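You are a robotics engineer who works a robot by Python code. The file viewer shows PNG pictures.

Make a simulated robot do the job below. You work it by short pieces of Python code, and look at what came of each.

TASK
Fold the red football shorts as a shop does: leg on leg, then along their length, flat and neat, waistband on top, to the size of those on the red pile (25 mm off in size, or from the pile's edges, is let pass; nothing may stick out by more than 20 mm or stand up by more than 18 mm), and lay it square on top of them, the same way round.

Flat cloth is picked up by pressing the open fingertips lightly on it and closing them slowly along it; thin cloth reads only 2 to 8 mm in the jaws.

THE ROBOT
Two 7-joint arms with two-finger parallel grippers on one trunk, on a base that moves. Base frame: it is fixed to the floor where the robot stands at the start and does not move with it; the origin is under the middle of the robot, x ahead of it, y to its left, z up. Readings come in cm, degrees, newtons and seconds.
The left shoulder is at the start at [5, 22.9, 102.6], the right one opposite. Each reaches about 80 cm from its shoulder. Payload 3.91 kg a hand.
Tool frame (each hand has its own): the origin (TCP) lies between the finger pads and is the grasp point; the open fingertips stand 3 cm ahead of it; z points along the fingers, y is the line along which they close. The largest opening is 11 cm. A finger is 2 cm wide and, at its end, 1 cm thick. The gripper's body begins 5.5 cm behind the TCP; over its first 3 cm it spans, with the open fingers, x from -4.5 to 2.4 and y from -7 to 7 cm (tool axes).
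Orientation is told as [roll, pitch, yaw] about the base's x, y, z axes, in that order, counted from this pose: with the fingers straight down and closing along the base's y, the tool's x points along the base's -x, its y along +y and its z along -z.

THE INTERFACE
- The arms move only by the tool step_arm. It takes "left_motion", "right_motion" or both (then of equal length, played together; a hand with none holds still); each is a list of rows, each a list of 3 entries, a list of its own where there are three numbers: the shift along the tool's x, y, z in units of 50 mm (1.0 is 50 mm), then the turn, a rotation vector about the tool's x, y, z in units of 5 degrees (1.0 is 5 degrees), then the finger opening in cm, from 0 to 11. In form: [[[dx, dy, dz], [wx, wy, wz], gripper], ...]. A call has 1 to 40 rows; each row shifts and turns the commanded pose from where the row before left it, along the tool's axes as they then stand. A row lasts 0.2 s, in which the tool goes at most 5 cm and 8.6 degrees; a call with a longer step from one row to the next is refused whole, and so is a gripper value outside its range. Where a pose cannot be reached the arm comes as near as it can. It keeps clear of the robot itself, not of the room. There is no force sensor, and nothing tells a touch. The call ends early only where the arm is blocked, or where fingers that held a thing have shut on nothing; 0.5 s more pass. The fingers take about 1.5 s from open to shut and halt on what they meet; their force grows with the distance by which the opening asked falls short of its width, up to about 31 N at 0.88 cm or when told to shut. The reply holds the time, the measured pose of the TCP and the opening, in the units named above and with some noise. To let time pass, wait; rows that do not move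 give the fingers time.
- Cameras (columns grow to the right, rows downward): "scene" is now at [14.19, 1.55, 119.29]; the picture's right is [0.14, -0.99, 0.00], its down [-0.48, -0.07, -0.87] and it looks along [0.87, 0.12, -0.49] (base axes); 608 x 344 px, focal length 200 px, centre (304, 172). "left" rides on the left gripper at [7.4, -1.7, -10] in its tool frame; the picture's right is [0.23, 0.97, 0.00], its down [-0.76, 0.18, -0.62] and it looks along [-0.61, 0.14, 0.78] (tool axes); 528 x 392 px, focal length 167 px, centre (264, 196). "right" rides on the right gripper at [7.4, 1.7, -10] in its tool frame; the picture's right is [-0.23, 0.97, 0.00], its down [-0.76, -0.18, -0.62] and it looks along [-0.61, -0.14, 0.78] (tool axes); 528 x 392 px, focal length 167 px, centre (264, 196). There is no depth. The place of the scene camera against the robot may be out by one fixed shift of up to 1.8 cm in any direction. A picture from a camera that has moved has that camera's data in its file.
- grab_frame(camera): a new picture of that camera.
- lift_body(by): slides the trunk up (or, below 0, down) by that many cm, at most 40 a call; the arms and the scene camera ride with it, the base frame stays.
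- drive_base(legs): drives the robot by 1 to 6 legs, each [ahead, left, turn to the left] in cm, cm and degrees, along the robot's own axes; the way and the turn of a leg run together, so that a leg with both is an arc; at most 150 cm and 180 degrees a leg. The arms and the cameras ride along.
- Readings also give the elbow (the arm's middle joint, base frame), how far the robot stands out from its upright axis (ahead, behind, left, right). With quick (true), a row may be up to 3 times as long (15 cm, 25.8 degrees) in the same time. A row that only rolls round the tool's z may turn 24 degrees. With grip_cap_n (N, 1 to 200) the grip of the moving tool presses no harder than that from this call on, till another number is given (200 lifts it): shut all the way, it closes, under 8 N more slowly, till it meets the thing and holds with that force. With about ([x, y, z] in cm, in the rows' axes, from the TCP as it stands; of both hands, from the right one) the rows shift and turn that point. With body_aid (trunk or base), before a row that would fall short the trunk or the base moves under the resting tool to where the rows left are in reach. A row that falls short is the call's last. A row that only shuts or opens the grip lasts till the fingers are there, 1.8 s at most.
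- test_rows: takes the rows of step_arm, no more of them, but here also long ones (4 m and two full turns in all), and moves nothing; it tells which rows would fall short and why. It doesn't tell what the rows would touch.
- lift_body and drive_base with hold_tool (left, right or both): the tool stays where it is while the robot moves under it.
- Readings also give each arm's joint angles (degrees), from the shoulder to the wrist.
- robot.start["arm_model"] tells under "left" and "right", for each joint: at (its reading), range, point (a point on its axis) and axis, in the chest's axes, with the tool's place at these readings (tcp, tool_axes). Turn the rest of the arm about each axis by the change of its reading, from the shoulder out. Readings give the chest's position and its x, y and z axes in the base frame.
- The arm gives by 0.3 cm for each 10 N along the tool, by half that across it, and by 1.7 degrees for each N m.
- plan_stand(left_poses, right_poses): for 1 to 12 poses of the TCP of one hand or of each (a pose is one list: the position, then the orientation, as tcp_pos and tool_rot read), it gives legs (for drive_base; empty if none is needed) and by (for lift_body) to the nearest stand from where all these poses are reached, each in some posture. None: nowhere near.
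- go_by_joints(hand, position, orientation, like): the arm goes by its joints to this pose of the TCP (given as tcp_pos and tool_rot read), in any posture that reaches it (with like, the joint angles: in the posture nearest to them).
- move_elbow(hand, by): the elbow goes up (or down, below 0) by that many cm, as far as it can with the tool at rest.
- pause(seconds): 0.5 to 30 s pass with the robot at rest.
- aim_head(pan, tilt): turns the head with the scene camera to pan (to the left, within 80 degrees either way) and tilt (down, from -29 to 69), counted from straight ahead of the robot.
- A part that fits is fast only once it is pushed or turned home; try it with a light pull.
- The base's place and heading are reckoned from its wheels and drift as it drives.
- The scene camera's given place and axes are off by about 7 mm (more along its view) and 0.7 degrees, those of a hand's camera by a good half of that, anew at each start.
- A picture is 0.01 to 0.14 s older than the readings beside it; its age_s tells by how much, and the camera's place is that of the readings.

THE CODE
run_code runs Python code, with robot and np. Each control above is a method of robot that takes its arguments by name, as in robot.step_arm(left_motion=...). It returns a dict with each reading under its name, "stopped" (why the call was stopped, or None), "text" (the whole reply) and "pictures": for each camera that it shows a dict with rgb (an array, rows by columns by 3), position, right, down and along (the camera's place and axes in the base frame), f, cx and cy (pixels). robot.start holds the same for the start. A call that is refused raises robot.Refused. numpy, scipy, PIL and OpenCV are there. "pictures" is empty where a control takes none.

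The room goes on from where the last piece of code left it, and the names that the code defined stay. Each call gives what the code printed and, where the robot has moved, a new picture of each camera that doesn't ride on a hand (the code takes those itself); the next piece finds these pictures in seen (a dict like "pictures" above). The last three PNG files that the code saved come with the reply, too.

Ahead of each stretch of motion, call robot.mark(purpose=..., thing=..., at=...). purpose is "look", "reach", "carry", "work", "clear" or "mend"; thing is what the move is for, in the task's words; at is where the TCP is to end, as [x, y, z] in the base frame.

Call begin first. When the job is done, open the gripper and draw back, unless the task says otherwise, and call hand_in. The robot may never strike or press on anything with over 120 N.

Request:
begin()

```text
The code runs in /workdir/runs/start0.
time_s: 0.0
left_tcp_pos: [40.15, 11.89, 109.64]
left_tool_rot: [-0.1, -0.1, 0.5]
left_grip_width: 11.0
left_joint angles: [138.5, 29.7, -106.5, 92.6, -48.5, 97.9, -119.9]
left_elbow: [23.91, 36.61, 123.09]
right_tcp_pos: [37.55, -17.32, 106.13]
right_tool_rot: [0.4, -0.1, 0.4]
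right_grip_width: 11.0
right_joint angles: [137.9, 42.5, -106.8, 106.0, -52.3, 96.8, -119.8]
right_elbow: [21.59, -42.39, 120.22]
trunk travel left (down, up): [-24.6, 25.7]
robot x, y, heading: [-0.12, -0.14, -0.1]
stands out: [45.0, 30.0, 44.0, 49.0]
chest position: [-0.0, 0.01, 102.62]
chest axes: [[1.0, 0.0, 0.0], [0.0, 1.0, 0.0], [0.0, 0.0, 1.0]]
head pan, tilt: [7.8, 29.1]
at 0 s; pictures: scene
```

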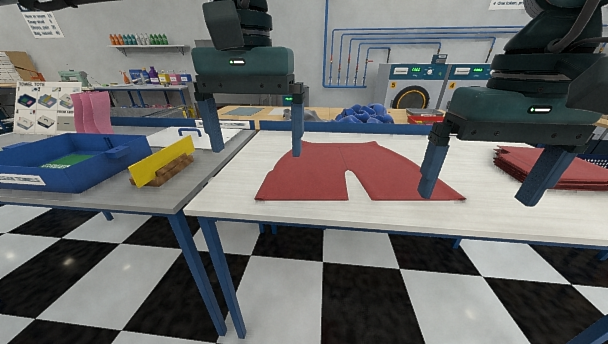

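```python
from PIL import Image
import json
print(robot.start.keys())
print(robot.start['arm_model'])
def save(p,name,s=2):
    im=Image.fromarray(p['rgb']); im=im.resize((im.width*s,im.height*s),Image.LANCZOS); im.save(name)
P={}
for c in ['scene','left','right']:
    r=robot.grab_frame(camera=c)
    p=r['pictures'][c]; P[c]=p
    print(c,{k:v for k,v in p.items() if k!='rgb'})
    save(p,c+'.png')
print(r['text'])
```

```text
dict_keys(['stopped', 'text', 'time_s', 'left_tcp_pos', 'left_tool_rot', 'left_grip_width', 'left_joint angles', 'left_elbow', 'right_tcp_pos', 'right_tool_rot', 'right_grip_width', 'right_joint angles', 'right_elbow', 'trunk travel left (down, up)', 'robot x, y, heading', 'stands out', 'chest position', 'chest axes', 'head pan, tilt', 'pictures', 'arm_model'])
{'left': {'at': [138.52, 29.73, -106.46, 92.57, -48.45, 97.87, -119.88], 'range': [[-66.0, 170.0], [-23.0, 147.0], [-147.0, 147.0], [2.0, 144.0], [-164.0, 164.0], [-115.0, 115.0], [-172.0, 172.0]], 'point': [[5.0, 16.46, 0.0], [5.0, 22.9, 0.0], [10.35, 27.51, 6.05], [23.89, 36.61, 20.5], [29.89, 29.32, 23.16], [40.11, 11.9, 26.0], [40.12, 11.89, 20.5]], 'axis': [[0.0, -1.0, 0.0], [-0.7492, 0.0, 0.6624], [-0.5752, -0.4959, -0.6505], [0.6254, 0.246, -0.7405], [-0.501, 0.8542, -0.1394], [0.8625, 0.506, 0.0009], [-0.0021, 0.0016, 1.0]], 'slides': [False, False, False, False, False, False, False], 'tcp': [40.15, 11.87, 7.0], 'tool_axes': [[-1.0, -0.0091, -0.002], [-0.0091, 1.0, -0.0017], [0.0021, -0.0016, -1.0]]}, 'right': {'at': [137.95, 42.54, -106.83, 105.96, -52.28, 96.81, -119.79], 'range': [[-66.0, 170.0], [-23.0, 147.0], [-147.0, 147.0], [2.0, 144.0], [-164.0, 164.0], [-115.0, 115.0], [-172.0, 172.0]], 'point': [[5.0, -16.46, 0.0], [5.0, -22.9, 0.0], [9.59, -29.19, 5.09], [21.6, -42.45,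 17.53], [27.58, -35.07, 19.94], [37.53, -17.44, 22.5], [37.54, -17.4, 17.0]], 'axis': [[0.0, -1.0, 0.0], [0.7425, 0.0, -0.6698], [0.4935, -0.6761, 0.5471], [-0.5796, 0.2133, 0.7865], [0.4877, 0.864, 0.1251], [-0.871, 0.4913, 0.0027], [0.0009, 0.0071, -1.0]], 'slides': [False, False, False, False, False, False, False], 'tcp': [37.55, -17.31, 3.5], 'tool_axes': [[-1.0, -0.0064, -0.001], [-0.0064, 1.0, 0.0071], [0.0009, 0.0071, -1.0]]}}
scene {'position': array([ 14.19,   1.55, 119.29]), 'right': array([ 0.1359, -0.9907,  0.    ]), 'down': array([-0.4823, -0.0662, -0.8735]), 'along': array([ 0.8654,  0.1187, -0.4869]), 'f': 200.3, 'cx': 304.0, 'cy': 172.0, 'age_s': 0.053}
left {'position': array([ 32.79,   9.99, 119.61]), 'right': array([-2.372e-01,  9.714e-01, -8.000e-04]), 'down': array([0.7594, 0.1859, 0.6235]), 'along': array([ 0.6058,  0.1473, -0.7819]), 'f': 166.8, 'cx': 264.0, 'cy': 196.0, 'age_s': 0.036}
right {'position': array([ 30.16, -15.71, 116.1 ]), 'right': array([0.2199, 0.9756, 0.0074]), 'down': array([ 0.7635, -0.1767,  0.6213]), 'along': array([ 0.6073, -0.1309, -0.7836]), 'f': 166.8, 'cx': 264.0, 'cy': 196.0, 'age_s': 0.048}
taken
at 0 s; pictures: scene.png, left.png, right.png
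```

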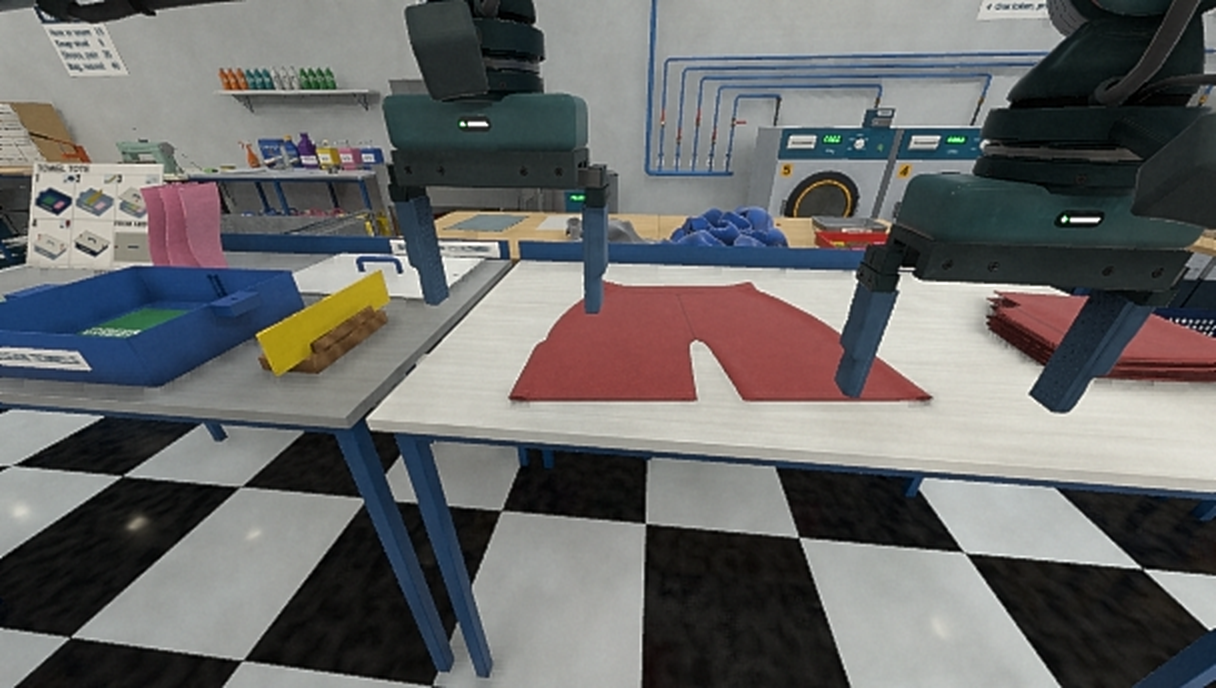

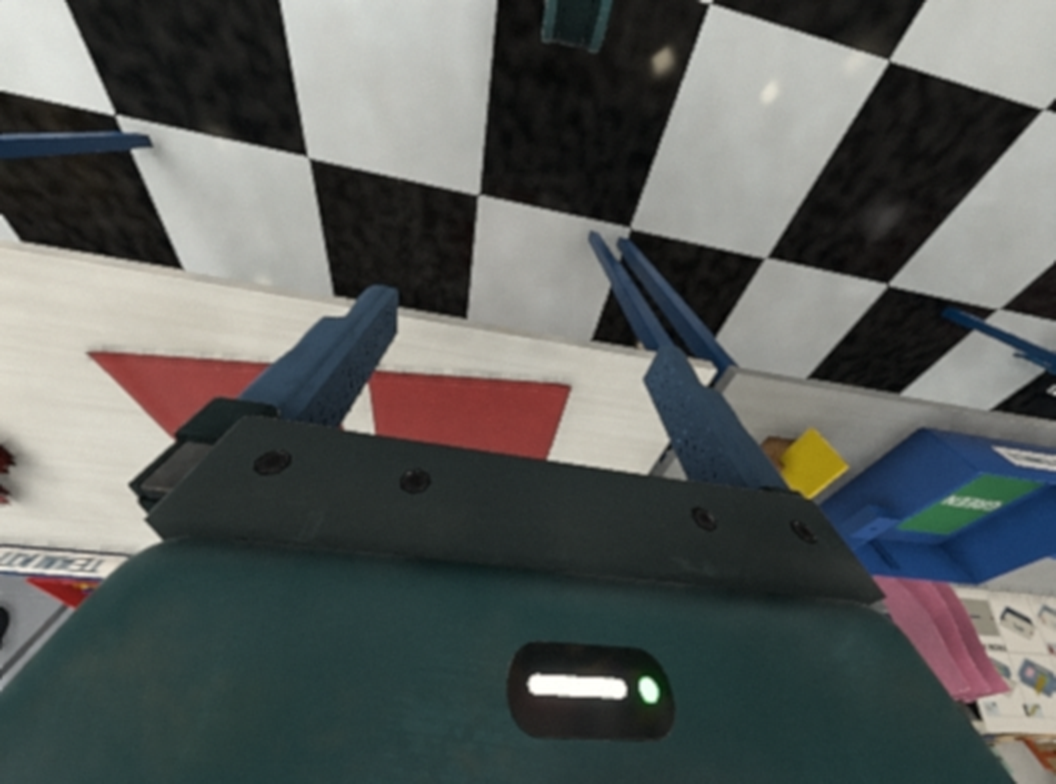

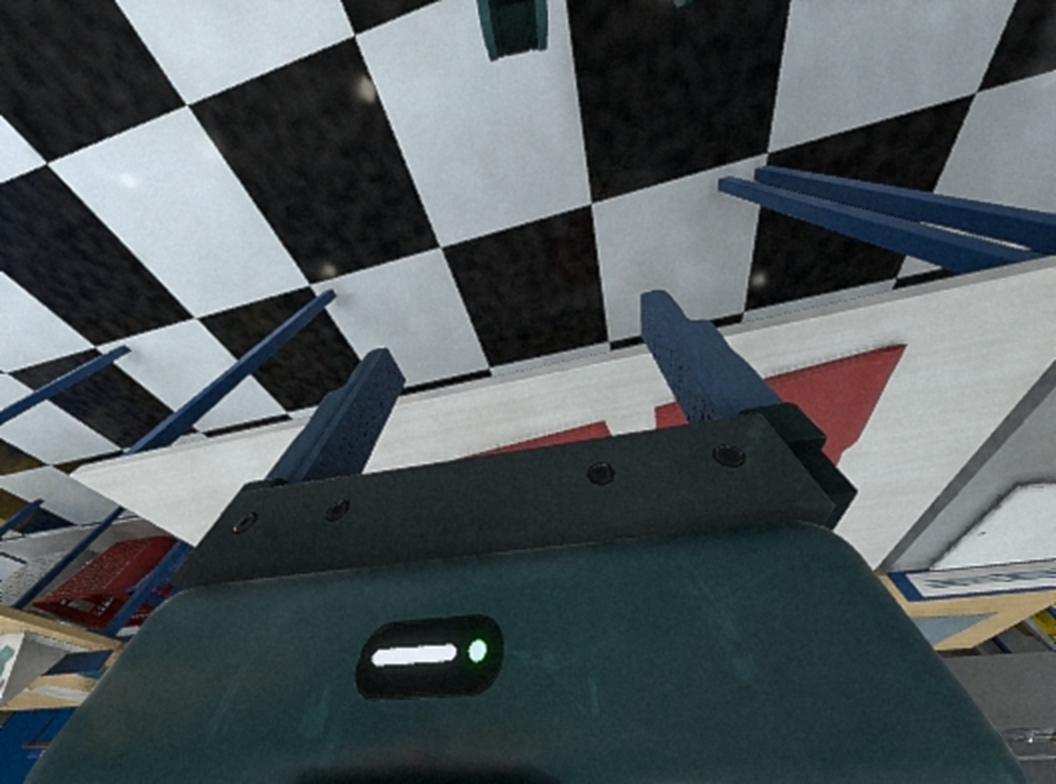

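```python
def ray(p,u,v):
    d=p['along']+p['right']*(u-p['cx'])/p['f']+p['down']*(v-p['cy'])/p['f']
    return np.array(p['position'],float),d/np.linalg.norm(d)
def tri(obs):
    A=np.zeros((3,3));b=np.zeros(3);rs=[]
    for p,u,v in obs:
        o,d=ray(p,u,v);M=np.eye(3)-np.outer(d,d);A+=M;b+=M@o;rs.append((o,M))
    X=np.linalg.solve(A,b)
    return X.round(2),[round(float(np.linalg.norm(M@(X-o))),2) for o,M in rs]
def onz(p,u,v,z):
    o,d=ray(p,u,v);return o+d*(z-o[2])/d[2]
def proj(p,X):
    d=np.array(X,float)-p['position'];a=d@p['along']
    return p['cx']+p['f']*(d@p['right'])/a,p['cy']+p['f']*(d@p['down'])/a
S,L,R=P['scene'],P['left'],P['right']
print(tri([(S,255,199.7),(L,284.5,192.5),(R,452.5,172.5)]))
print(tri([(S,466,199.5),(L,44,176.5)]))
print(tri([(S,348,200),(L,185,186),(R,327.5,204.5)]))
print(tri([(S,372.5,200),(R,303,211)]))
print('corner',tri([(S,184,210),(L,357,182)]))
print('foot',tri([(S,242,338),(L,296,116),(R,360,92)]))
def crop(p,box,name,s=6):
    im=Image.fromarray(p['rgb']).crop(box); im=im.resize((im.width*s,im.height*s),Image.BICUBIC); im.save(name)
crop(S,(240,120,480,220),'a.png',6)
crop(S,(470,120,608,220),'b.png',8)
```

```text
(array([58.19, 21.76, 83.95]), [0.34, 0.21, 0.22])
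(array([ 68.48, -39.73,  82.97]), [0.08, 0.08])
(array([63.61, -4.98, 82.29]), [0.51, 0.22, 0.42])
(array([ 62.98, -11.91,  83.75]), [0.33, 0.33])
corner (array([49.1 , 36.8 , 86.39]), [0.01, 0.01])
foot (array([54.24, 36.18,  4.65]), [0.43, 0.61, 0.6])
at 0 s; pictures: a.png, b.png
```

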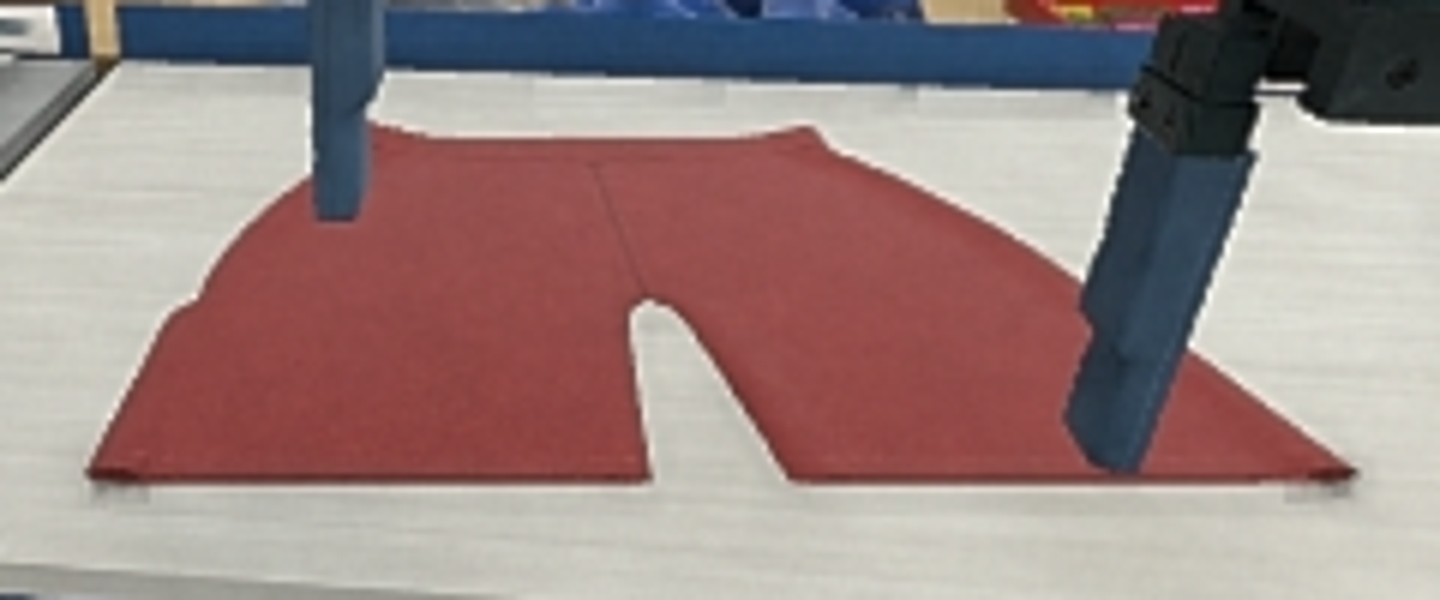

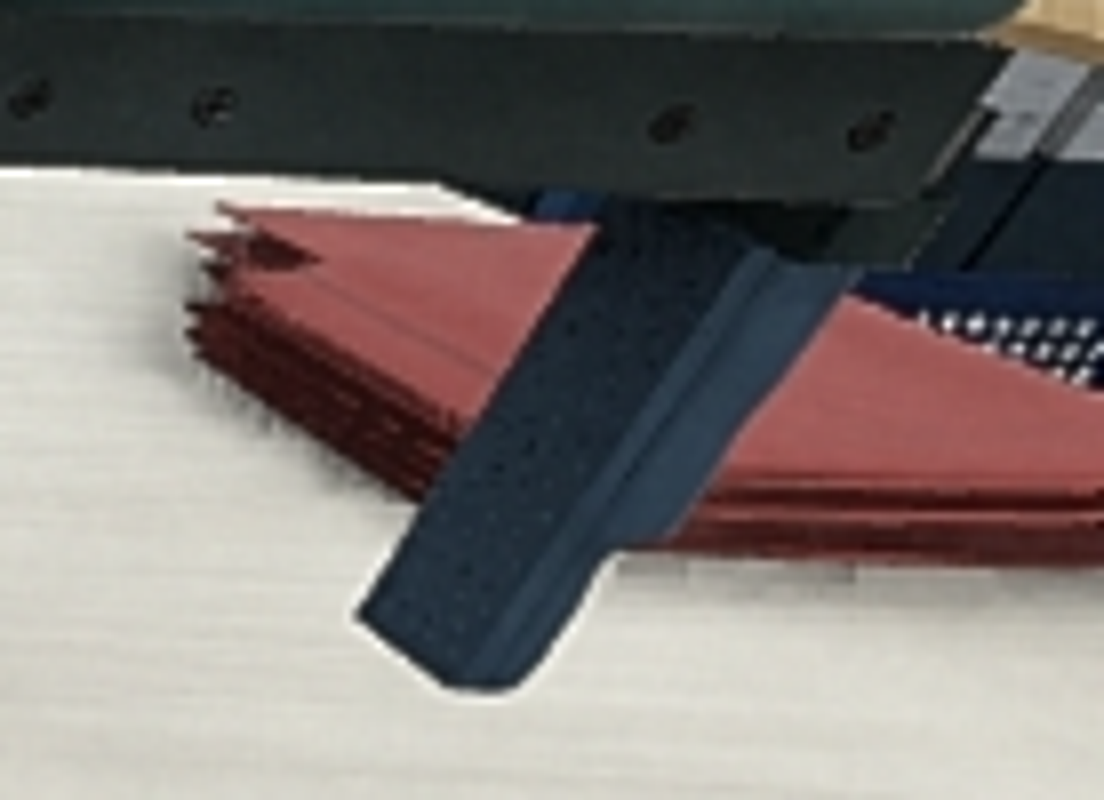

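```python
import cv2
def ortho(p,z,xr,yr,name=None,s=10,grid=5):
    xs=np.arange(xr[1],xr[0],-1/s); ys=np.arange(yr[1],yr[0],-1/s)
    X,Y=np.meshgrid(xs,ys,indexing='ij')
    D=np.stack([X,Y,np.full_like(X,z)],-1)-p['position']
    a=D@p['along']
    U=p['cx']+p['f']*(D@p['right'])/a;V=p['cy']+p['f']*(D@p['down'])/a
    U[a<=0]=-10
    im=cv2.remap(p['rgb'],(U-.5).astype('f4'),(V-.5).astype('f4'),cv2.INTER_CUBIC)
    im=np.ascontiguousarray(im)
    if grid:
        ov=im.copy()
        for x in range(int(np.ceil(xr[0]/grid))*grid,int(xr[1])+1,grid):
            r=int((xr[1]-x)*s);cv2.line(ov,(0,r),(im.shape[1],r),(0,200,255),1)
        for y in range(int(np.ceil(yr[0]/grid))*grid,int(yr[1])+1,grid):
            c=int((yr[1]-y)*s);cv2.line(ov,(c,0),(c,im.shape[0]),(0,200,255),1)
        im=cv2.addWeighted(im,.7,ov,.3,0)
        for x in range(int(np.ceil(xr[0]/grid))*grid,int(xr[1])+1,grid):
            cv2.putText(im,str(x),(2,int((xr[1]-x)*s)+4),0,.4,(0,120,0),1)
        for y in range(int(np.ceil(yr[0]/grid))*grid,int(yr[1])+1,grid):
            cv2.putText(im,str(y),(int((yr[1]-y)*s)-10,im.shape[0]-4),0,.4,(0,120,0),1)
    if name: Image.fromarray(im).save(name)
    return im
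ortho(S,83,(40,140),(-110,50),'a.png',s=8,grid=10);
```

```text
at 0 s; pictures: a.png
```

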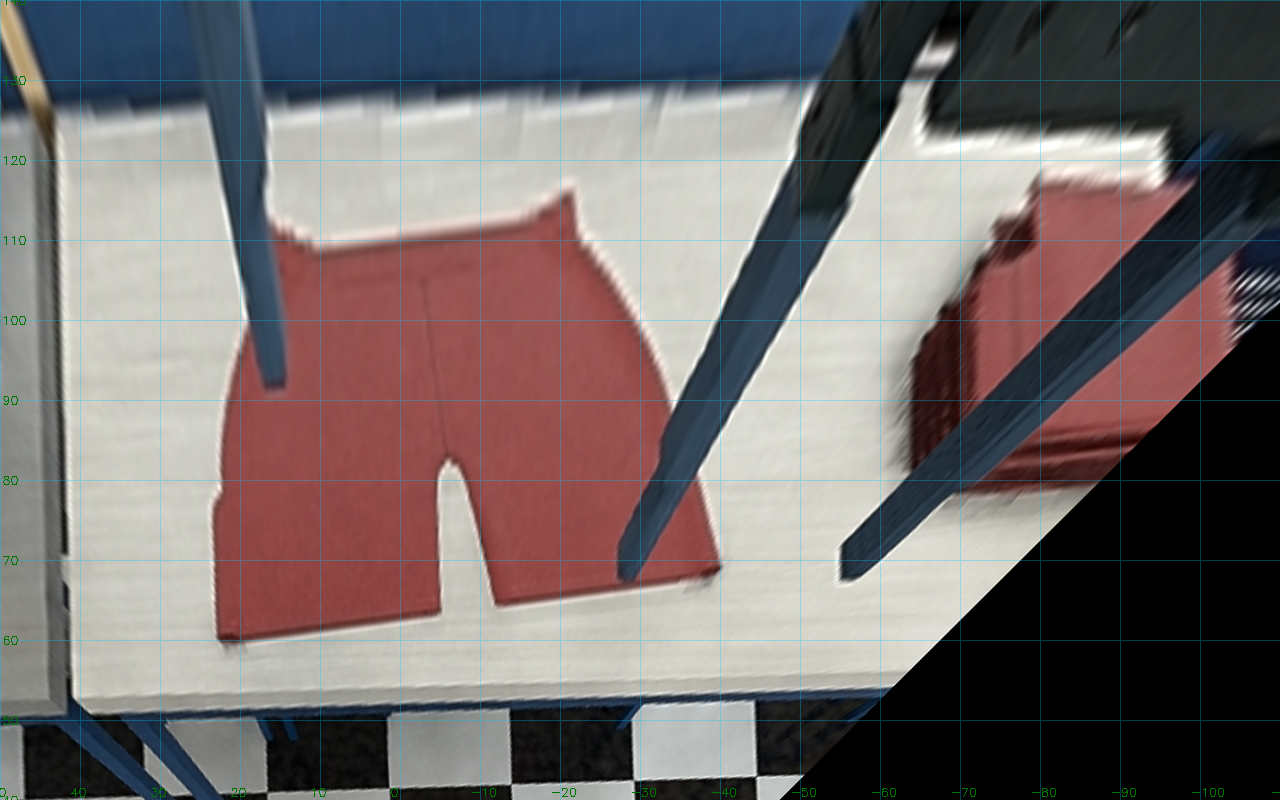

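```python
from scipy.spatial.transform import Rotation as Rot
print(onz(L,273,21,0),onz(L,300,26,0),onz(R,245,29,0),onz(R,273,25,0))
print(tri([(L,272,20),(R,245,29)]),tri([(L,299,26),(R,273,24)]))
R0=np.diag([-1.,1,-1])
def rpy2R(r): return Rot.from_euler('xyz',r,degrees=True).as_matrix()@R0
def R2rpy(M): return Rot.from_matrix(M@R0.T).as_euler('xyz',degrees=True)
print(rpy2R(robot.start['right_tool_rot']).T.round(4))
for pitch in (0,-30,-45):
    print(pitch, rpy2R([0,pitch,0])[:,2].round(2))
    r=robot.plan_stand(left_poses=[[[108,-19,86],[0,pitch,0]],[[105,14,87],[0,pitch,0]]],right_poses=[[[70,-36,86],[0,0,0]],[[62,19,87],[0,0,0]]])
    print(r['text'])
    r=robot.plan_stand(right_poses=[[[108,-19,86],[0,pitch,0]],[[105,14,87],[0,pitch,0]]],left_poses=[[[70,-36,86],[0,0,0]],[[62,19,87],[0,0,0]]])
    print(r['text'])
```

```text
[15.82156233 10.37934817  0.        ] [14.28038306 24.1224761   0.        ] [ 15.12308152 -21.08520189   0.        ] [16.78863083 -7.29854963  0.        ]
(array([100.75,   9.34, 625.13]), [4.84, 4.84]) (array([ 77.33, -34.39, 455.5 ]), [9.34, 9.34])
[[-1.     -0.007  -0.0017]
 [-0.007   1.      0.007 ]
 [ 0.0017  0.007  -1.    ]]
0 [ 0.  0. -1.]
Traceback (most recent call last):
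  File "code4", line 10, in <module>
    r=robot.plan_stand(left_poses=[[[108,-19,86],[0,pitch,0]],[[105,14,87],[0,pitch,0]]],right_poses=[[[70,-36,86],[0,0,0]],[[62,19,87],[0,0,0]]])
Refused: a pose must be a list of 6 entries
at 0 s; pictures: none, as the robot has not moved
```

```python
for pitch in (0,-30,-45):
    print(pitch, rpy2R([0,pitch,0])[:,2].round(2))
    r=robot.plan_stand(left_poses=[[108,-19,86,0,pitch,0],[105,14,87,0,pitch,0]],right_poses=[[70,-36,86,0,0,0],[62,19,87,0,0,0]])
    print(r['text'])
    r=robot.plan_stand(right_poses=[[108,-19,86,0,pitch,0],[105,14,87,0,pitch,0]],left_poses=[[70,-36,86,0,0,0],[62,19,87,0,0,0]])
    print(r['text'])
```

```text
0 [ 0.  0. -1.]
legs: None
by: None
legs: None
by: None
-30 [ 0.5   0.   -0.87]
legs: None
by: None
legs: None
by: None
-45 [ 0.71  0.   -0.71]
legs: None
by: None
legs: None
by: None
at 0 s; pictures: scene
```

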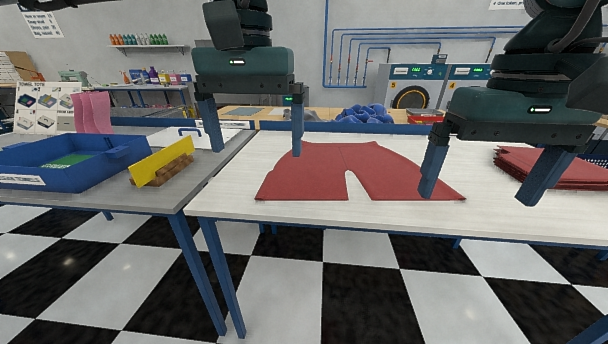

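```python
for x in (80,90,95,100,105,110):
  for pitch in (0,-30,-45,-60):
    r=robot.plan_stand(right_poses=[[x,-19,86,0,pitch,0]])
    print(x,pitch,r.get('legs'),r.get('by'))
r=robot.plan_stand(right_poses=[[108,-19,86,0,-45,0]],left_poses=[[108,15,86,0,-45,0]]);print(r['text'])
r=robot.plan_stand(right_poses=[[100,-19,86,0,-45,0]],left_poses=[[100,15,86,0,-45,0]]);print(r['text'])
```

```text
80 0 [[30.0, 0.0, 0.0]] 0.0
80 -30 [[22.5, 0.0, 0.0]] 0.0
80 -45 [[15.0, 0.0, 0.0]] 0.0
80 -60 [[15.0, 0.0, 0.0]] 0.0
90 0 [[37.5, 0.0, 0.0]] 0.0
90 -30 [[30.0, 0.0, 0.0]] 0.0
90 -45 [[22.5, 0.0, 0.0]] 0.0
90 -60 [[22.5, 0.0, 0.0]] 0.0
95 0 [[37.5, 0.0, 0.0], [0.0, 0.0, 15.0]] 0.0
95 -30 [[37.5, 0.0, 0.0]] 0.0
95 -45 [[30.0, 0.0, 0.0]] 0.0
95 -60 [[30.0, 0.0, 0.0]] 0.0
100 0 [[30.0, -7.5, 0.0], [0.0, 0.0, 60.0]] 0.0
100 -30 [[37.5, 0.0, 0.0]] 0.0
100 -45 [[37.5, 0.0, 0.0]] 0.0
100 -60 [[30.0, 0.0, 0.0]] 0.0
105 0 [[37.5, -15.0, 0.0], [0.0, 0.0, 90.0]] -10.0
105 -30 [[37.5, 0.0, 0.0], [0.0, 0.0, 15.0]] 0.0
105 -45 [[37.5, 0.0, 0.0]] 0.0
105 -60 [[37.5, 0.0, 0.0]] 0.0
110 0 [[37.5, -22.5, 0.0], [0.0, 0.0, 90.0]] -10.0
110 -30 [[30.0, -7.5, 0.0], [0.0, 0.0, 60.0]] 0.0
110 -45 [[37.5, 0.0, 0.0], [0.0, 0.0, 15.0]] 0.0
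110 -60 [[37.5, 0.0, 0.0], [0.0, 0.0, 15.0]] 0.0
legs: [[37.5, 0.0, 0.0]]
by: 0.0
legs: [[37.5, 0.0, 0.0]]
by: 0.0
at 0 s; pictures: scene
```

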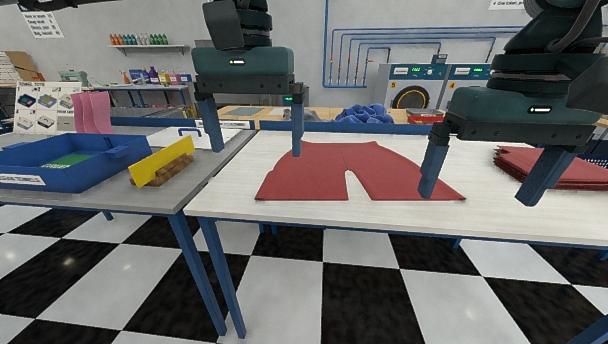

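```python
print('legs',onz(R,166,147,0),onz(R,63,175,0),onz(L,74,71,0),onz(L,296,117,0),onz(L,312,121,0),onz(S,242,338,0),onz(S,223,335,0))
print('table right corner',onz(R,38,233,83))
ortho(R,83,(30,130),(-130,50),'a.png',s=7,grid=10)
AM=robot.start['arm_model']
def fk(side,q,full=False):
    m=AM[side];T=np.eye(4);pts=[];axs=[]
    for i in range(7):
        p=np.array(m['point'][i]);a=np.array(m['axis'][i]);a=a/np.linalg.norm(a)
        pts.append(T[:3,:3]@p+T[:3,3]);axs.append(T[:3,:3]@a)
        Rm=Rot.from_rotvec(a*np.radians(q[i]-m['at'][i])).as_matrix()
        A=np.eye(4);A[:3,:3]=Rm;A[:3,3]=p-Rm@p;T=T@A
    pos=T[:3,:3]@np.array(m['tcp'])+T[:3,3];Rt=T[:3,:3]@np.array(m['tool_axes']).T
    return (pos,Rt,np.array(pts),np.array(axs)) if full else (pos,Rt)
for e in (2,10,20,30,60,90,120,144):
    q=list(AM['left']['at']);q[3]=e;_,_,pts,_=fk('left',q,True);print(e,np.linalg.norm(pts[5]-pts[1]).round(1))
for y in (-100,-80,-60,0,10,20,30):
    r=robot.plan_stand(right_poses=[[106,y-20,86,0,-45,0]],left_poses=[[106,y+20,86,0,-45,0]]);print(y,r.get('legs'),r.get('by'))
```

```text
legs [ 6.05244900e+01 -9.37332944e+01  1.42108547e-14] [ 6.29855658e+01 -1.86950489e+02 -1.42108547e-14] [ 62.19777969 -95.27381461   0.        ] [55.06386979 37.25845185  0.        ] [54.86439881 48.63192122  0.        ] [55.92553684 38.05103155  0.        ] [55.81695277 47.90809134  0.        ]
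table right corner [ 54.32176864 -91.01193885  83.        ]
2 61.1
10 61.1
20 60.8
30 60.0
60 54.8
90 46.0
120 34.0
144 22.7
-100 [[37.5, -120.0, 0.0]] 0.0
-80 [[37.5, -67.5, 0.0]] 0.0
-60 [[37.5, -60.0, 0.0]] 0.0
0 [[37.5, 0.0, 0.0]] 0.0
10 [[37.5, 7.5, 0.0]] 0.0
20 [[37.5, 7.5, 0.0]] 0.0
30 [[37.5, 7.5, 0.0]] 0.0
at 0 s; pictures: scene, a.png
```

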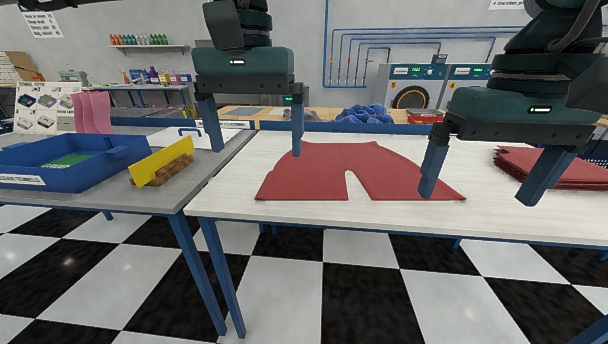

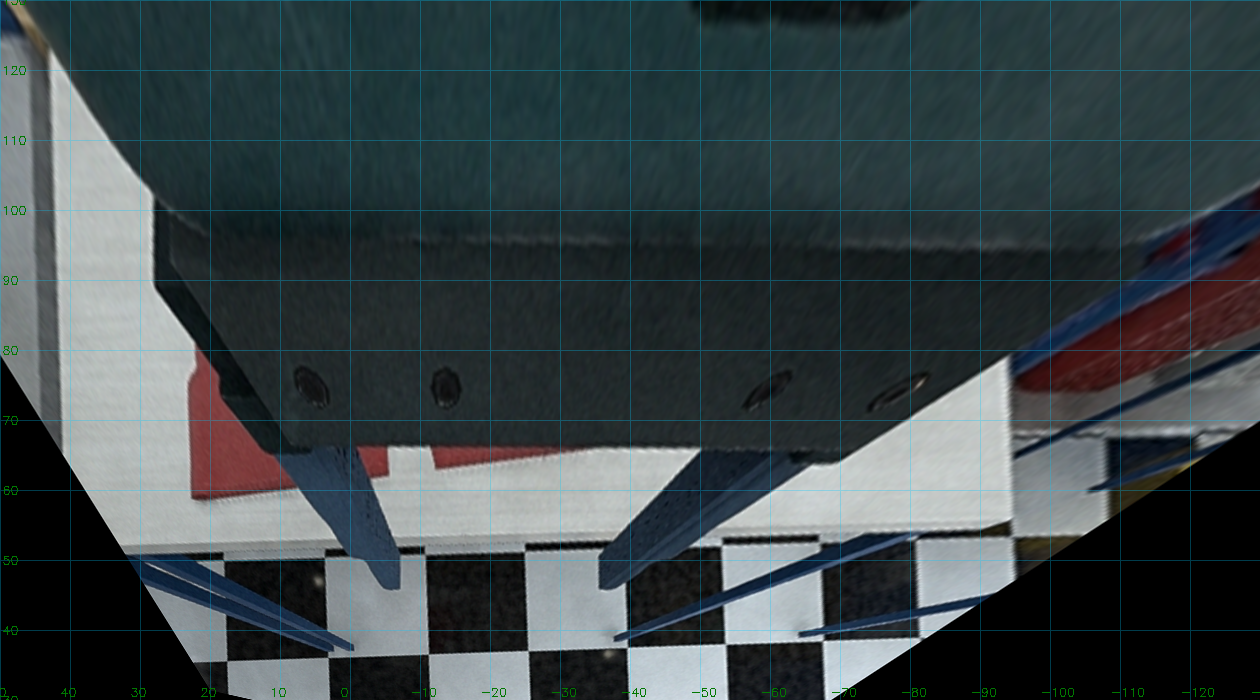

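```python
from scipy.optimize import least_squares
def Rz(a): return Rot.from_euler('z',a,degrees=True).as_matrix()
def toolR(az,tilt,side=0,flip=True):
    # az: heading of the lean; tilt: lean of fingers toward az; side: lean of fingers toward az+90; flip: camera on far/top side
    M=Rz(az)@Rot.from_euler('x',side,degrees=True).as_matrix()@Rot.from_euler('y',-tilt,degrees=True).as_matrix()@R0
    return M@Rz(180) if flip else M
def ik(side,pos,Rt,stand,q0,w=0.002):
    bx,by,h,cz=stand
    p=Rz(-h)@(np.array(pos,float)-[bx,by,cz]);Rc=Rz(-h)@Rt
    rg=np.array(AM[side]['range']);q0=np.clip(np.array(q0,float),rg[:,0]+1,rg[:,1]-1)
    q=q0.copy()
    for it in range(60):
        a,Ra,pts,axs=fk(side,q,True)
        e=np.r_[p-a,20*Rot.from_matrix(Rc@Ra.T).as_rotvec()]
        if np.linalg.norm(e)<0.02:break
        J=np.vstack([np.cross(axs,a-pts).T,20*axs.T])
        n=np.linalg.norm(e)
        if n>6:e=e*6/n
        free=np.ones(7)
        for k in range(3):
            Jf=J*free
            dq=np.degrees(Jf.T@np.linalg.solve(Jf@Jf.T+2*np.eye(6),e))
            bad=((q+dq<rg[:,0])|(q+dq>rg[:,1]))&(free>0)
            if not bad.any():break
            free[bad]=0
        q=np.clip(q+dq,rg[:,0],rg[:,1])
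    a,Ra,pts,axs=fk(side,q,True)
    err=np.linalg.norm(np.r_[p-a,20*Rot.from_matrix(Rc@Ra.T).as_rotvec()])
    W=(Rz(h)@np.vstack([pts[[1,3,5]],a]).T).T+[bx,by,cz]
    return q,err,W
def clear(W1,W2):
    f=lambda W:np.vstack([np.linspace(W[i],W[i+1],10) for i in range(3)])
    A,B=f(W1),f(W2);return np.linalg.norm(A[:,None]-B[None],axis=2).min()
qL0=np.array(robot.start['left_joint angles']);qR0=np.array(robot.start['right_joint angles'])
def show(stand,lp,lR,rp,rR,qL=None,qR=None):
    qL=qL0.copy() if qL is None else qL; qR=qR0.copy() if qR is None else qR
    a=ik('left',lp,lR,stand,qL);b=ik('right',rp,rR,stand,qR)
    print(stand,'clear %.1f'%clear(a[2],b[2]))
    for n,x in (('L',a),('R',b)): print('  ',n,x[0].round(0),'err %.2f'%x[1],'elbow',x[2][1].round(0),'wrist',x[2][2].round(0))
    return a[0],b[0]
for flip in (False,True):
  qL=qL0.copy();qR=qR0.copy()
  if flip:qL[6]+=180;qR[6]+=180
  print('flip',flip)
  for st in ((37.5,-55,60,113),(37.5,-52,50,113)):
    a,b=show(st,[70,-38,85.5],toolR(8,25,0,flip),[110,-20,85.5],toolR(25,40,0,flip),qL,qR)
    st2=(37.5,-10,st[2],113)
    show(st2,[61,21,86],toolR(8,20,-40,flip),[107,15,86],toolR(8,35,-25,flip),a,b)
```

```text
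flip False
(37.5, -55, 60, 113) clear 22.8
   L [ 110.  -23. -122.   98. -105.   40. -100.] err 0.00 elbow [ 45. -23. 122.] wrist [ 62. -39. 103.]
   R [  94.   40. -128.   58. -111.   41. -105.] err 0.01 elbow [ 88. -50. 113.] wrist [ 99. -25. 100.]
(37.5, -10, 60, 113) clear 37.1
   L [  74.   26.  -94.   96.  -69.   50. -169.] err 0.00 elbow [ 24.  36. 105.] wrist [ 53.  31. 100.]
   R [  99.   39. -135.   68. -109.   73.  -99.] err 0.00 elbow [ 88.  -5. 115.] wrist [ 95.  20. 100.]
(37.5, -52, 50, 113) clear 22.2
   L [ 113.  -20. -124.  104. -110.   43.  -85.] err 0.01 elbow [ 50. -21. 123.] wrist [ 62. -39. 103.]
   R [  91.   28. -125.   50. -107.   40. -112.] err 0.00 elbow [ 86. -50. 112.] wrist [ 99. -25. 100.]
(37.5, -10, 50, 113) clear 36.8
   L [  77.   40.  -99.  106.  -71.   43. -164.] err 0.01 elbow [ 25.  39. 107.] wrist [ 53.  31. 100.]
   R [  93.   22. -132.   52. -104.   72. -107.] err 0.00 elbow [ 85.  -5. 113.] wrist [ 95.  20. 100.]
flip True
(37.5, -55, 60, 113) clear 22.8
   L [ 110.  -23. -122.   98. -105.   40.   80.] err 0.00 elbow [ 45. -23. 122.] wrist [ 62. -39. 103.]
   R [  94.   40. -128.   58. -111.   41.   75.] err 0.01 elbow [ 88. -50. 113.] wrist [ 99. -25. 100.]
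(37.5, -10, 60, 113) clear 37.1
   L [  86.   24. -109.   96.  -54.   40.    4.] err 0.00 elbow [ 25.  36. 110.] wrist [ 53.  31. 100.]
   R [  99.   39. -135.   68. -109.   73.   81.] err 0.00 elbow [ 88.  -5. 115.] wrist [ 95.  20. 100.]
(37.5, -52, 50, 113) clear 22.2
   L [ 113.  -20. -124.  104. -110.   43.   95.] err 0.01 elbow [ 50. -21. 123.] wrist [ 62. -39. 103.]
   R [  91.   28. -125.   50. -107.   40.   68.] err 0.00 elbow [ 86. -50. 112.] wrist [ 99. -25. 100.]
(37.5, -10, 50, 113) clear 36.8
   L [ 77.  40. -99. 106. -70.  43.  16.] err 0.01 elbow [ 25.  39. 107.] wrist [ 53.  31. 100.]
   R [  93.   22. -132.   52. -104.   72.   73.] err 0.00 elbow [ 85.  -5. 113.] wrist [ 95.  20. 100.]
at 0 s; pictures: none, as the robot has not moved
```

```python
robot.mark(purpose='reach',thing='red football shorts',at=[72,-40,118])
r=robot.lift_body(by=10)
r=robot.drive_base(legs=[[32,-52,0]])
r=robot.aim_head(pan=0,tilt=45)
print(r['text'])
def grab(c):
    r=robot.grab_frame(camera=c);return r['pictures'][c]
S1=grab('scene');L1=grab('left');R1=grab('right')
save(S1,'a.png');save(L1,'b.png');save(R1,'c.png')
```

```text
time_s: 8.1
left_tcp_pos: [73.02, -40.22, 119.63]
left_tool_rot: [-0.1, -0.1, 1.2]
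left_grip_width: 11.0
left_joint angles: [138.5, 29.8, -106.5, 92.7, -48.5, 97.8, -119.8]
left_elbow: [56.49, -15.69, 133.22]
right_tcp_pos: [70.77, -69.42, 116.13]
right_tool_rot: [0.4, -0.1, 1.0]
right_grip_width: 11.0
right_joint angles: [138.1, 42.5, -107.0, 106.0, -52.2, 96.7, -119.8]
right_elbow: [55.1, -94.8, 130.19]
trunk travel left (down, up): [-34.7, 15.6]
robot x, y, heading: [32.93, -52.16, 0.7]
stands out: [45.0, 30.0, 44.0, 49.0]
chest position: [33.04, -52.57, 112.65]
chest axes: [[0.9999, 0.0117, 0.0], [-0.0117, 0.9999, 0.0], [0.0, 0.0, 1.0]]
head pan, tilt: [0.1, 44.9]
at 8 s; pictures: scene, a.png, b.png, c.png
```

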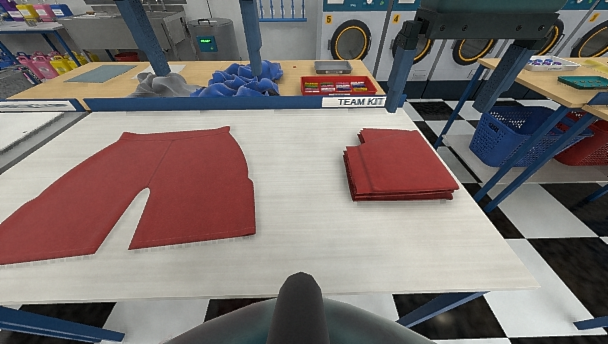

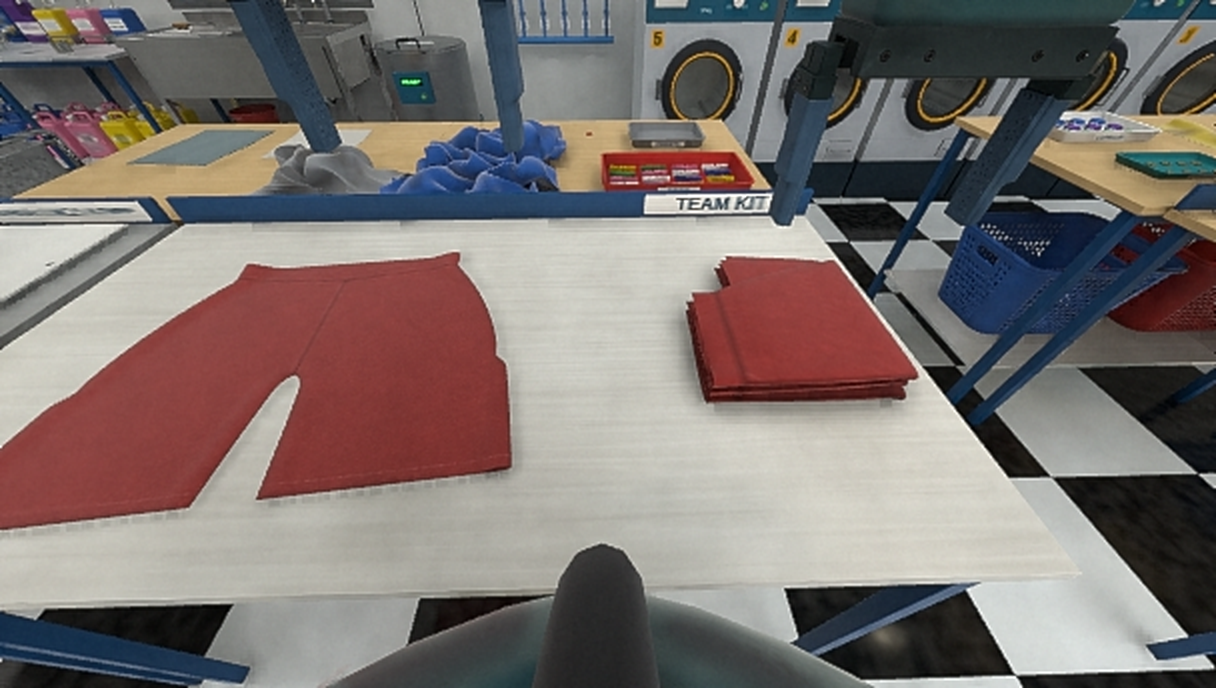

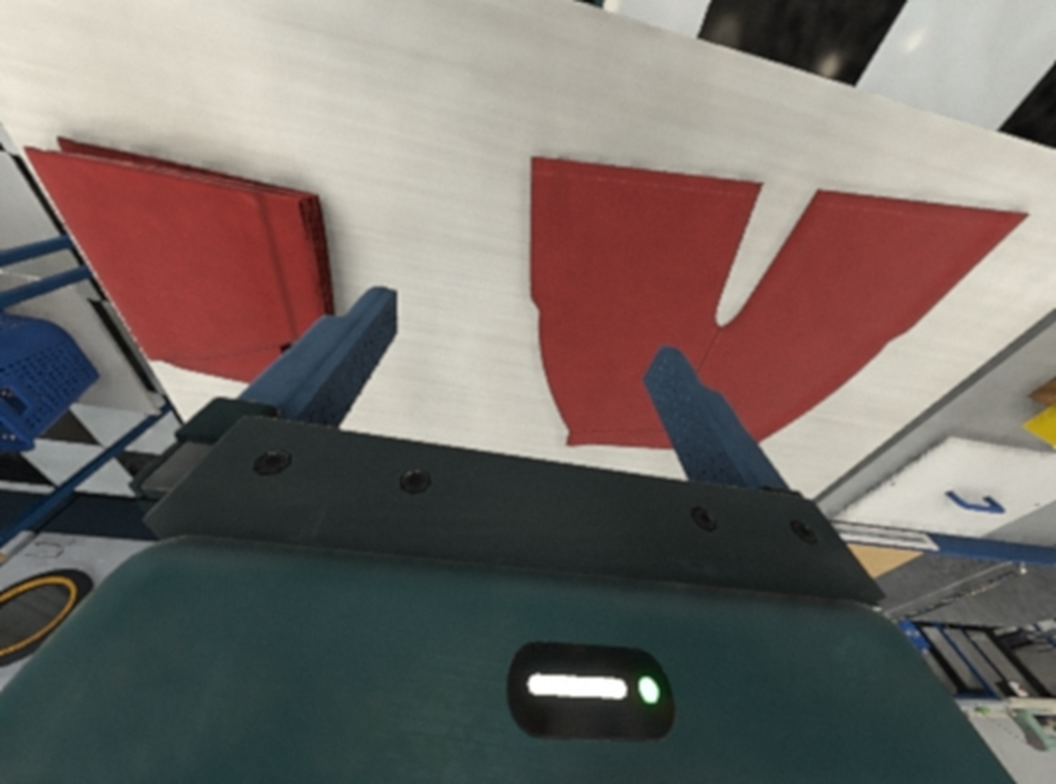

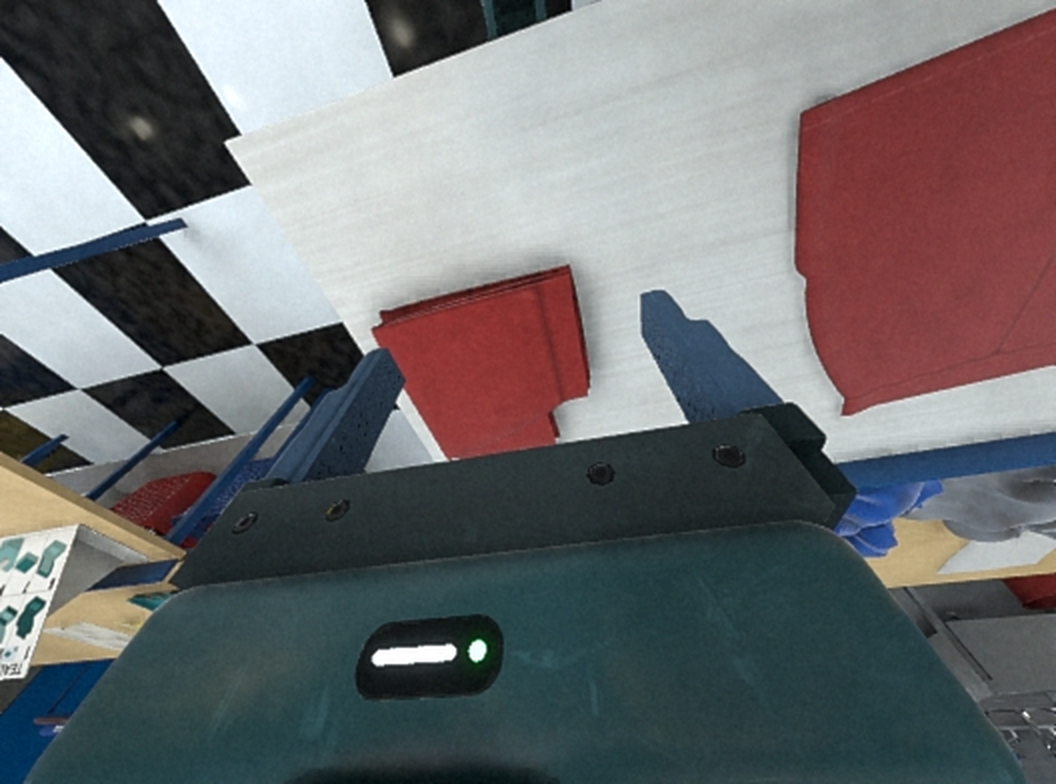

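```python
def avg(c,n=6):
    ps=[grab(c) for i in range(n)]
    p=dict(ps[0]);p['rgb']=np.mean([q['rgb'] for q in ps],0).round().astype('u1')
    for k in ('position','right','down','along'):p[k]=np.mean([q[k] for q in ps],0)
    return p
S1=avg('scene');L1=avg('left');R1=avg('right')
def crop(p,box,name,s=6,gain=1.0):
    a=np.clip(p['rgb'].astype(float)*gain,0,255).astype('u1')
    im=Image.fromarray(a).crop(box); im=im.resize((im.width*s,im.height*s),Image.BICUBIC); im.save(name)
crop(S1,(330,115,470,215),'a.png',9,1.5)
crop(L1,(0,55,180,205),'b.png',7,1.5)
crop(R1,(175,120,310,240),'c.png',8,1.5)
```

```text
at 8 s; pictures: a.png, b.png, c.png
```

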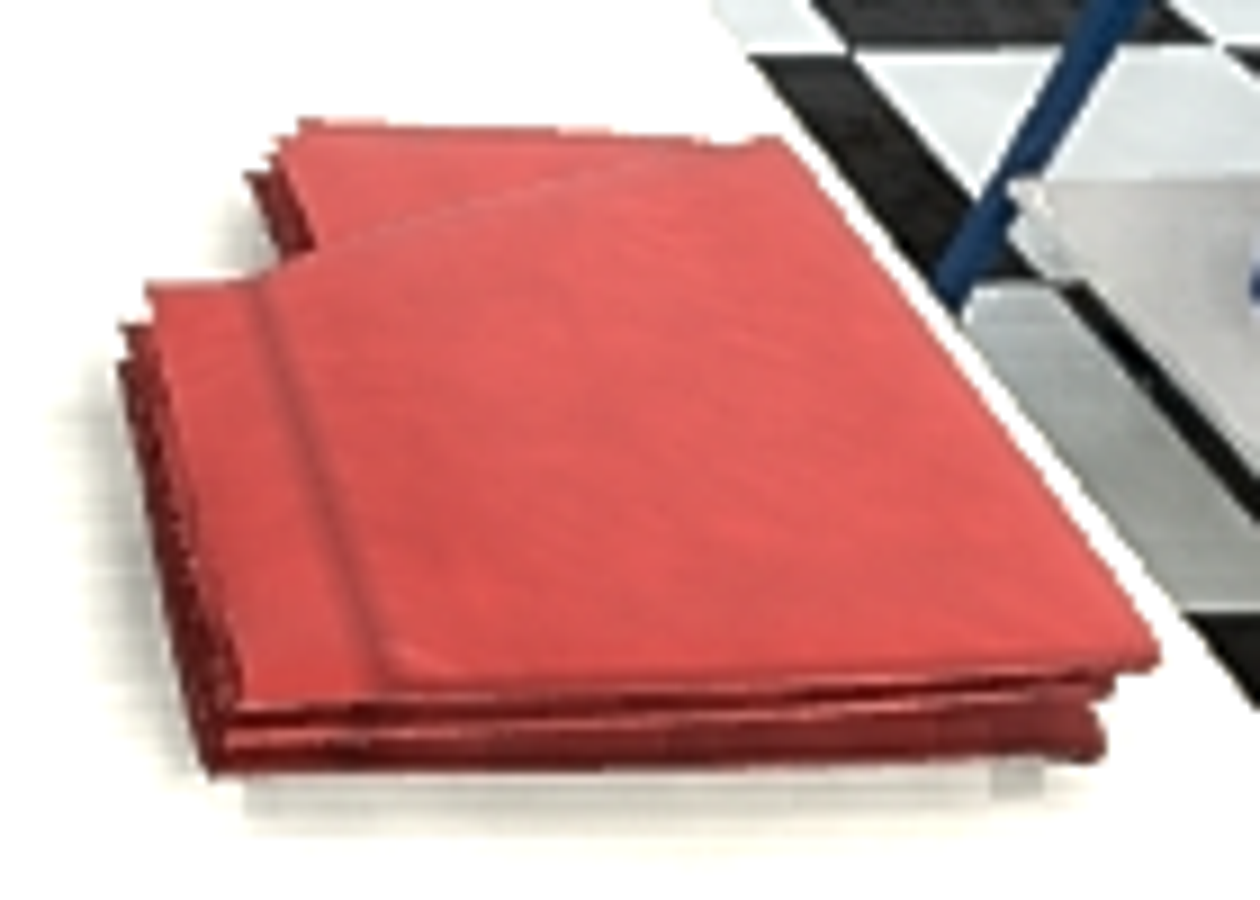

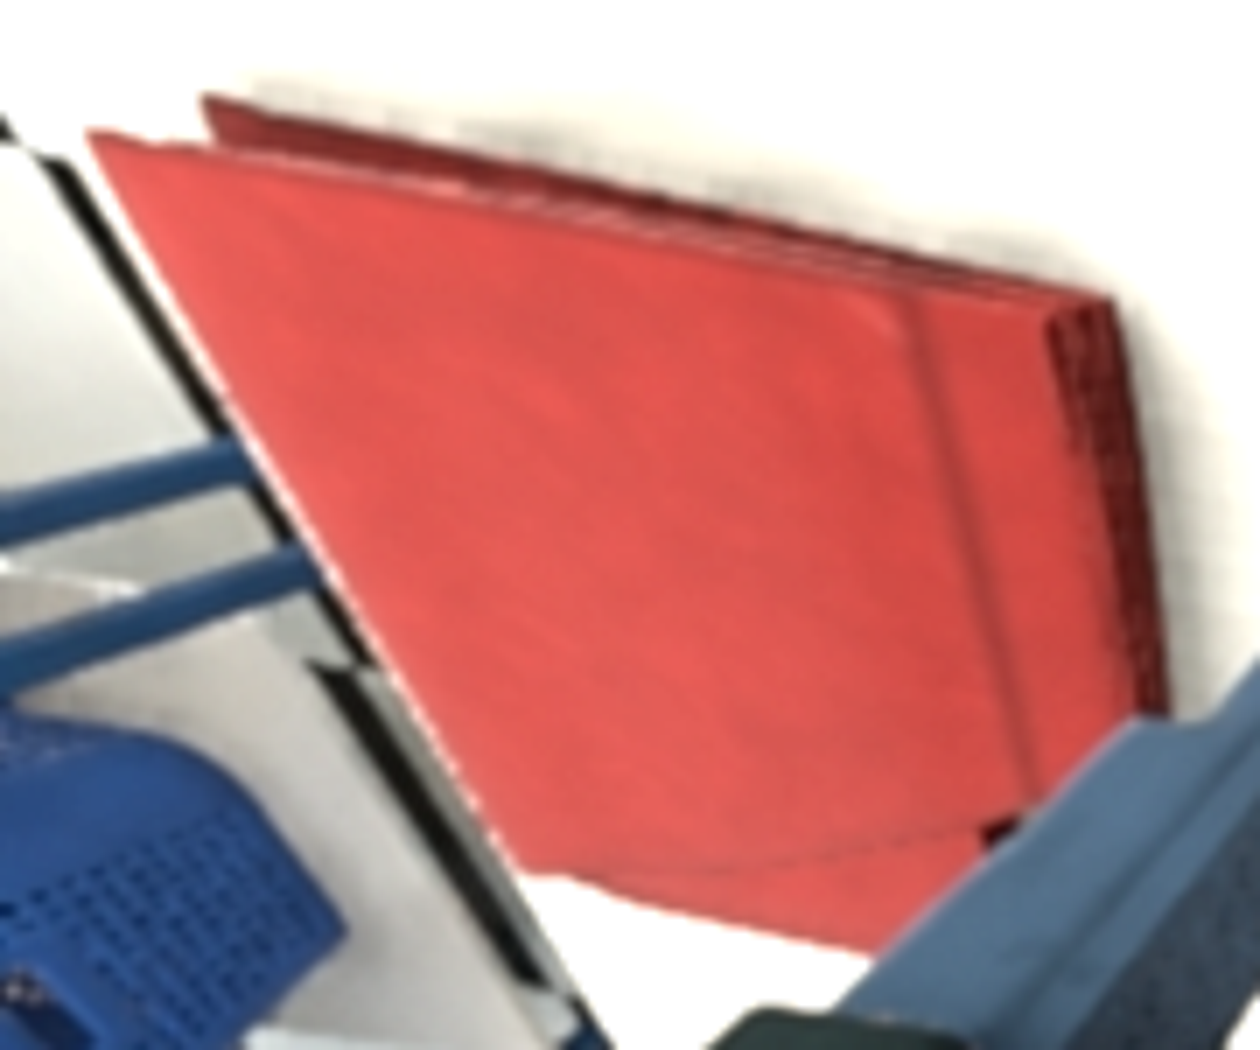

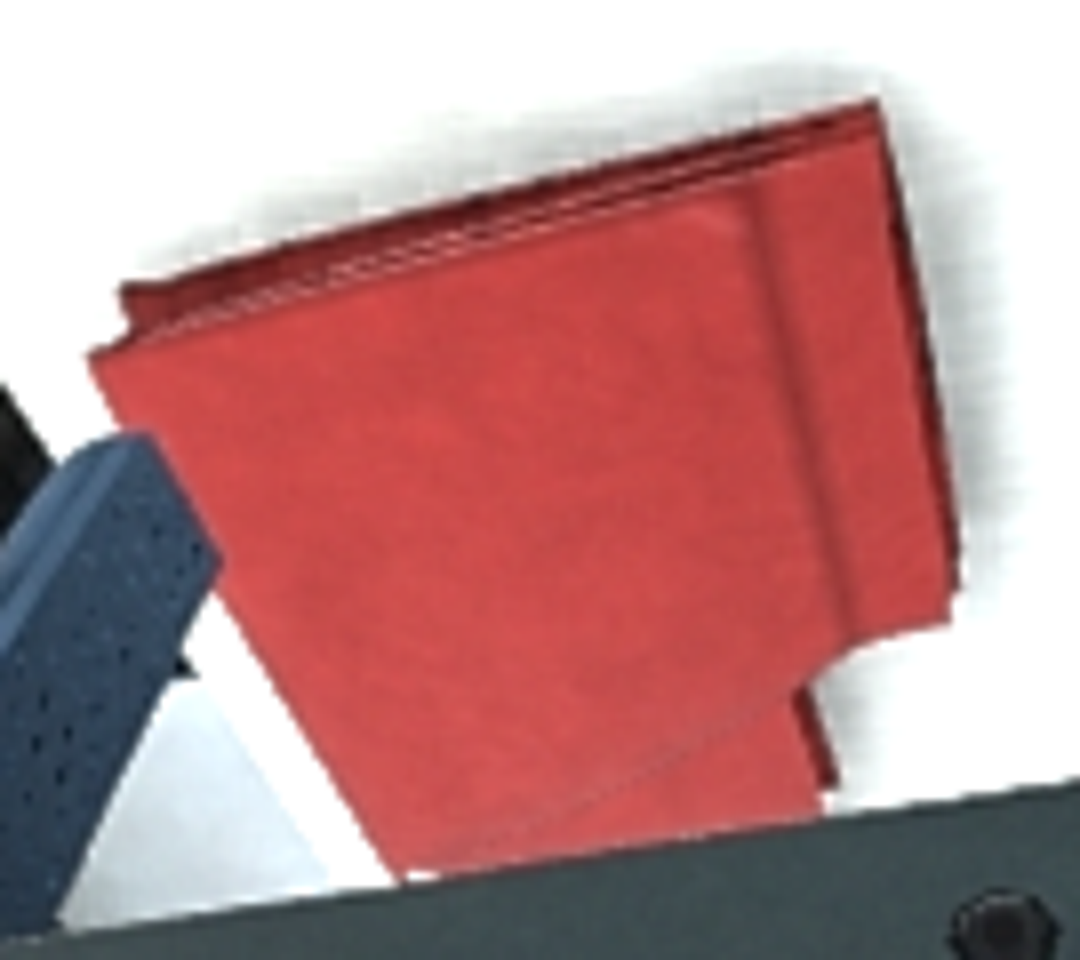

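```python
crop(S1,(100,115,270,260),'a.png',7)
crop(L1,(255,65,520,235),'b.png',5)
crop(R1,(385,0,528,215),'c.png',5)
pts={'topNL':[(S1,357.2,193.3),(L1,149.7,100),(R1,284.7,136.9)],
'topNR':[(S1,458.9,188.3),(L1,12.1,73.6),(R1,186,164.6)],
'waistO':[(S1,346.3,146.7),(R1,293.8,197.8)],
'farR':[(S1,416.7,130.3),(L1,74.3,179.6),(R1,225,230.3)],
'botNL':[(S1,353.1,201.4),(L1,159,97.6),(R1,284.7,132.3)],
'botNR':[(S1,452.8,199.1),(L1,28.6,68.6),(R1,190,156)]}
for k,v in pts.items():print(k,tri(v))
```

```text
topNL (array([ 78.16, -65.57,  86.59]), [0.16, 0.3, 0.44])
topNR (array([ 79.74, -91.66,  87.2 ]), [0.09, 0.45, 0.51])
waistO (array([ 96.52, -65.28,  87.11]), [0.24, 0.24])
farR (array([106.7 , -91.21,  86.82]), [0.15, 0.2, 0.3])
botNL (array([ 78.17, -65.19,  83.16]), [0.21, 0.21, 0.37])
botNR (array([ 78.89, -91.37,  83.92]), [0.07, 0.49, 0.47])
at 8 s; pictures: a.png, b.png, c.png
```

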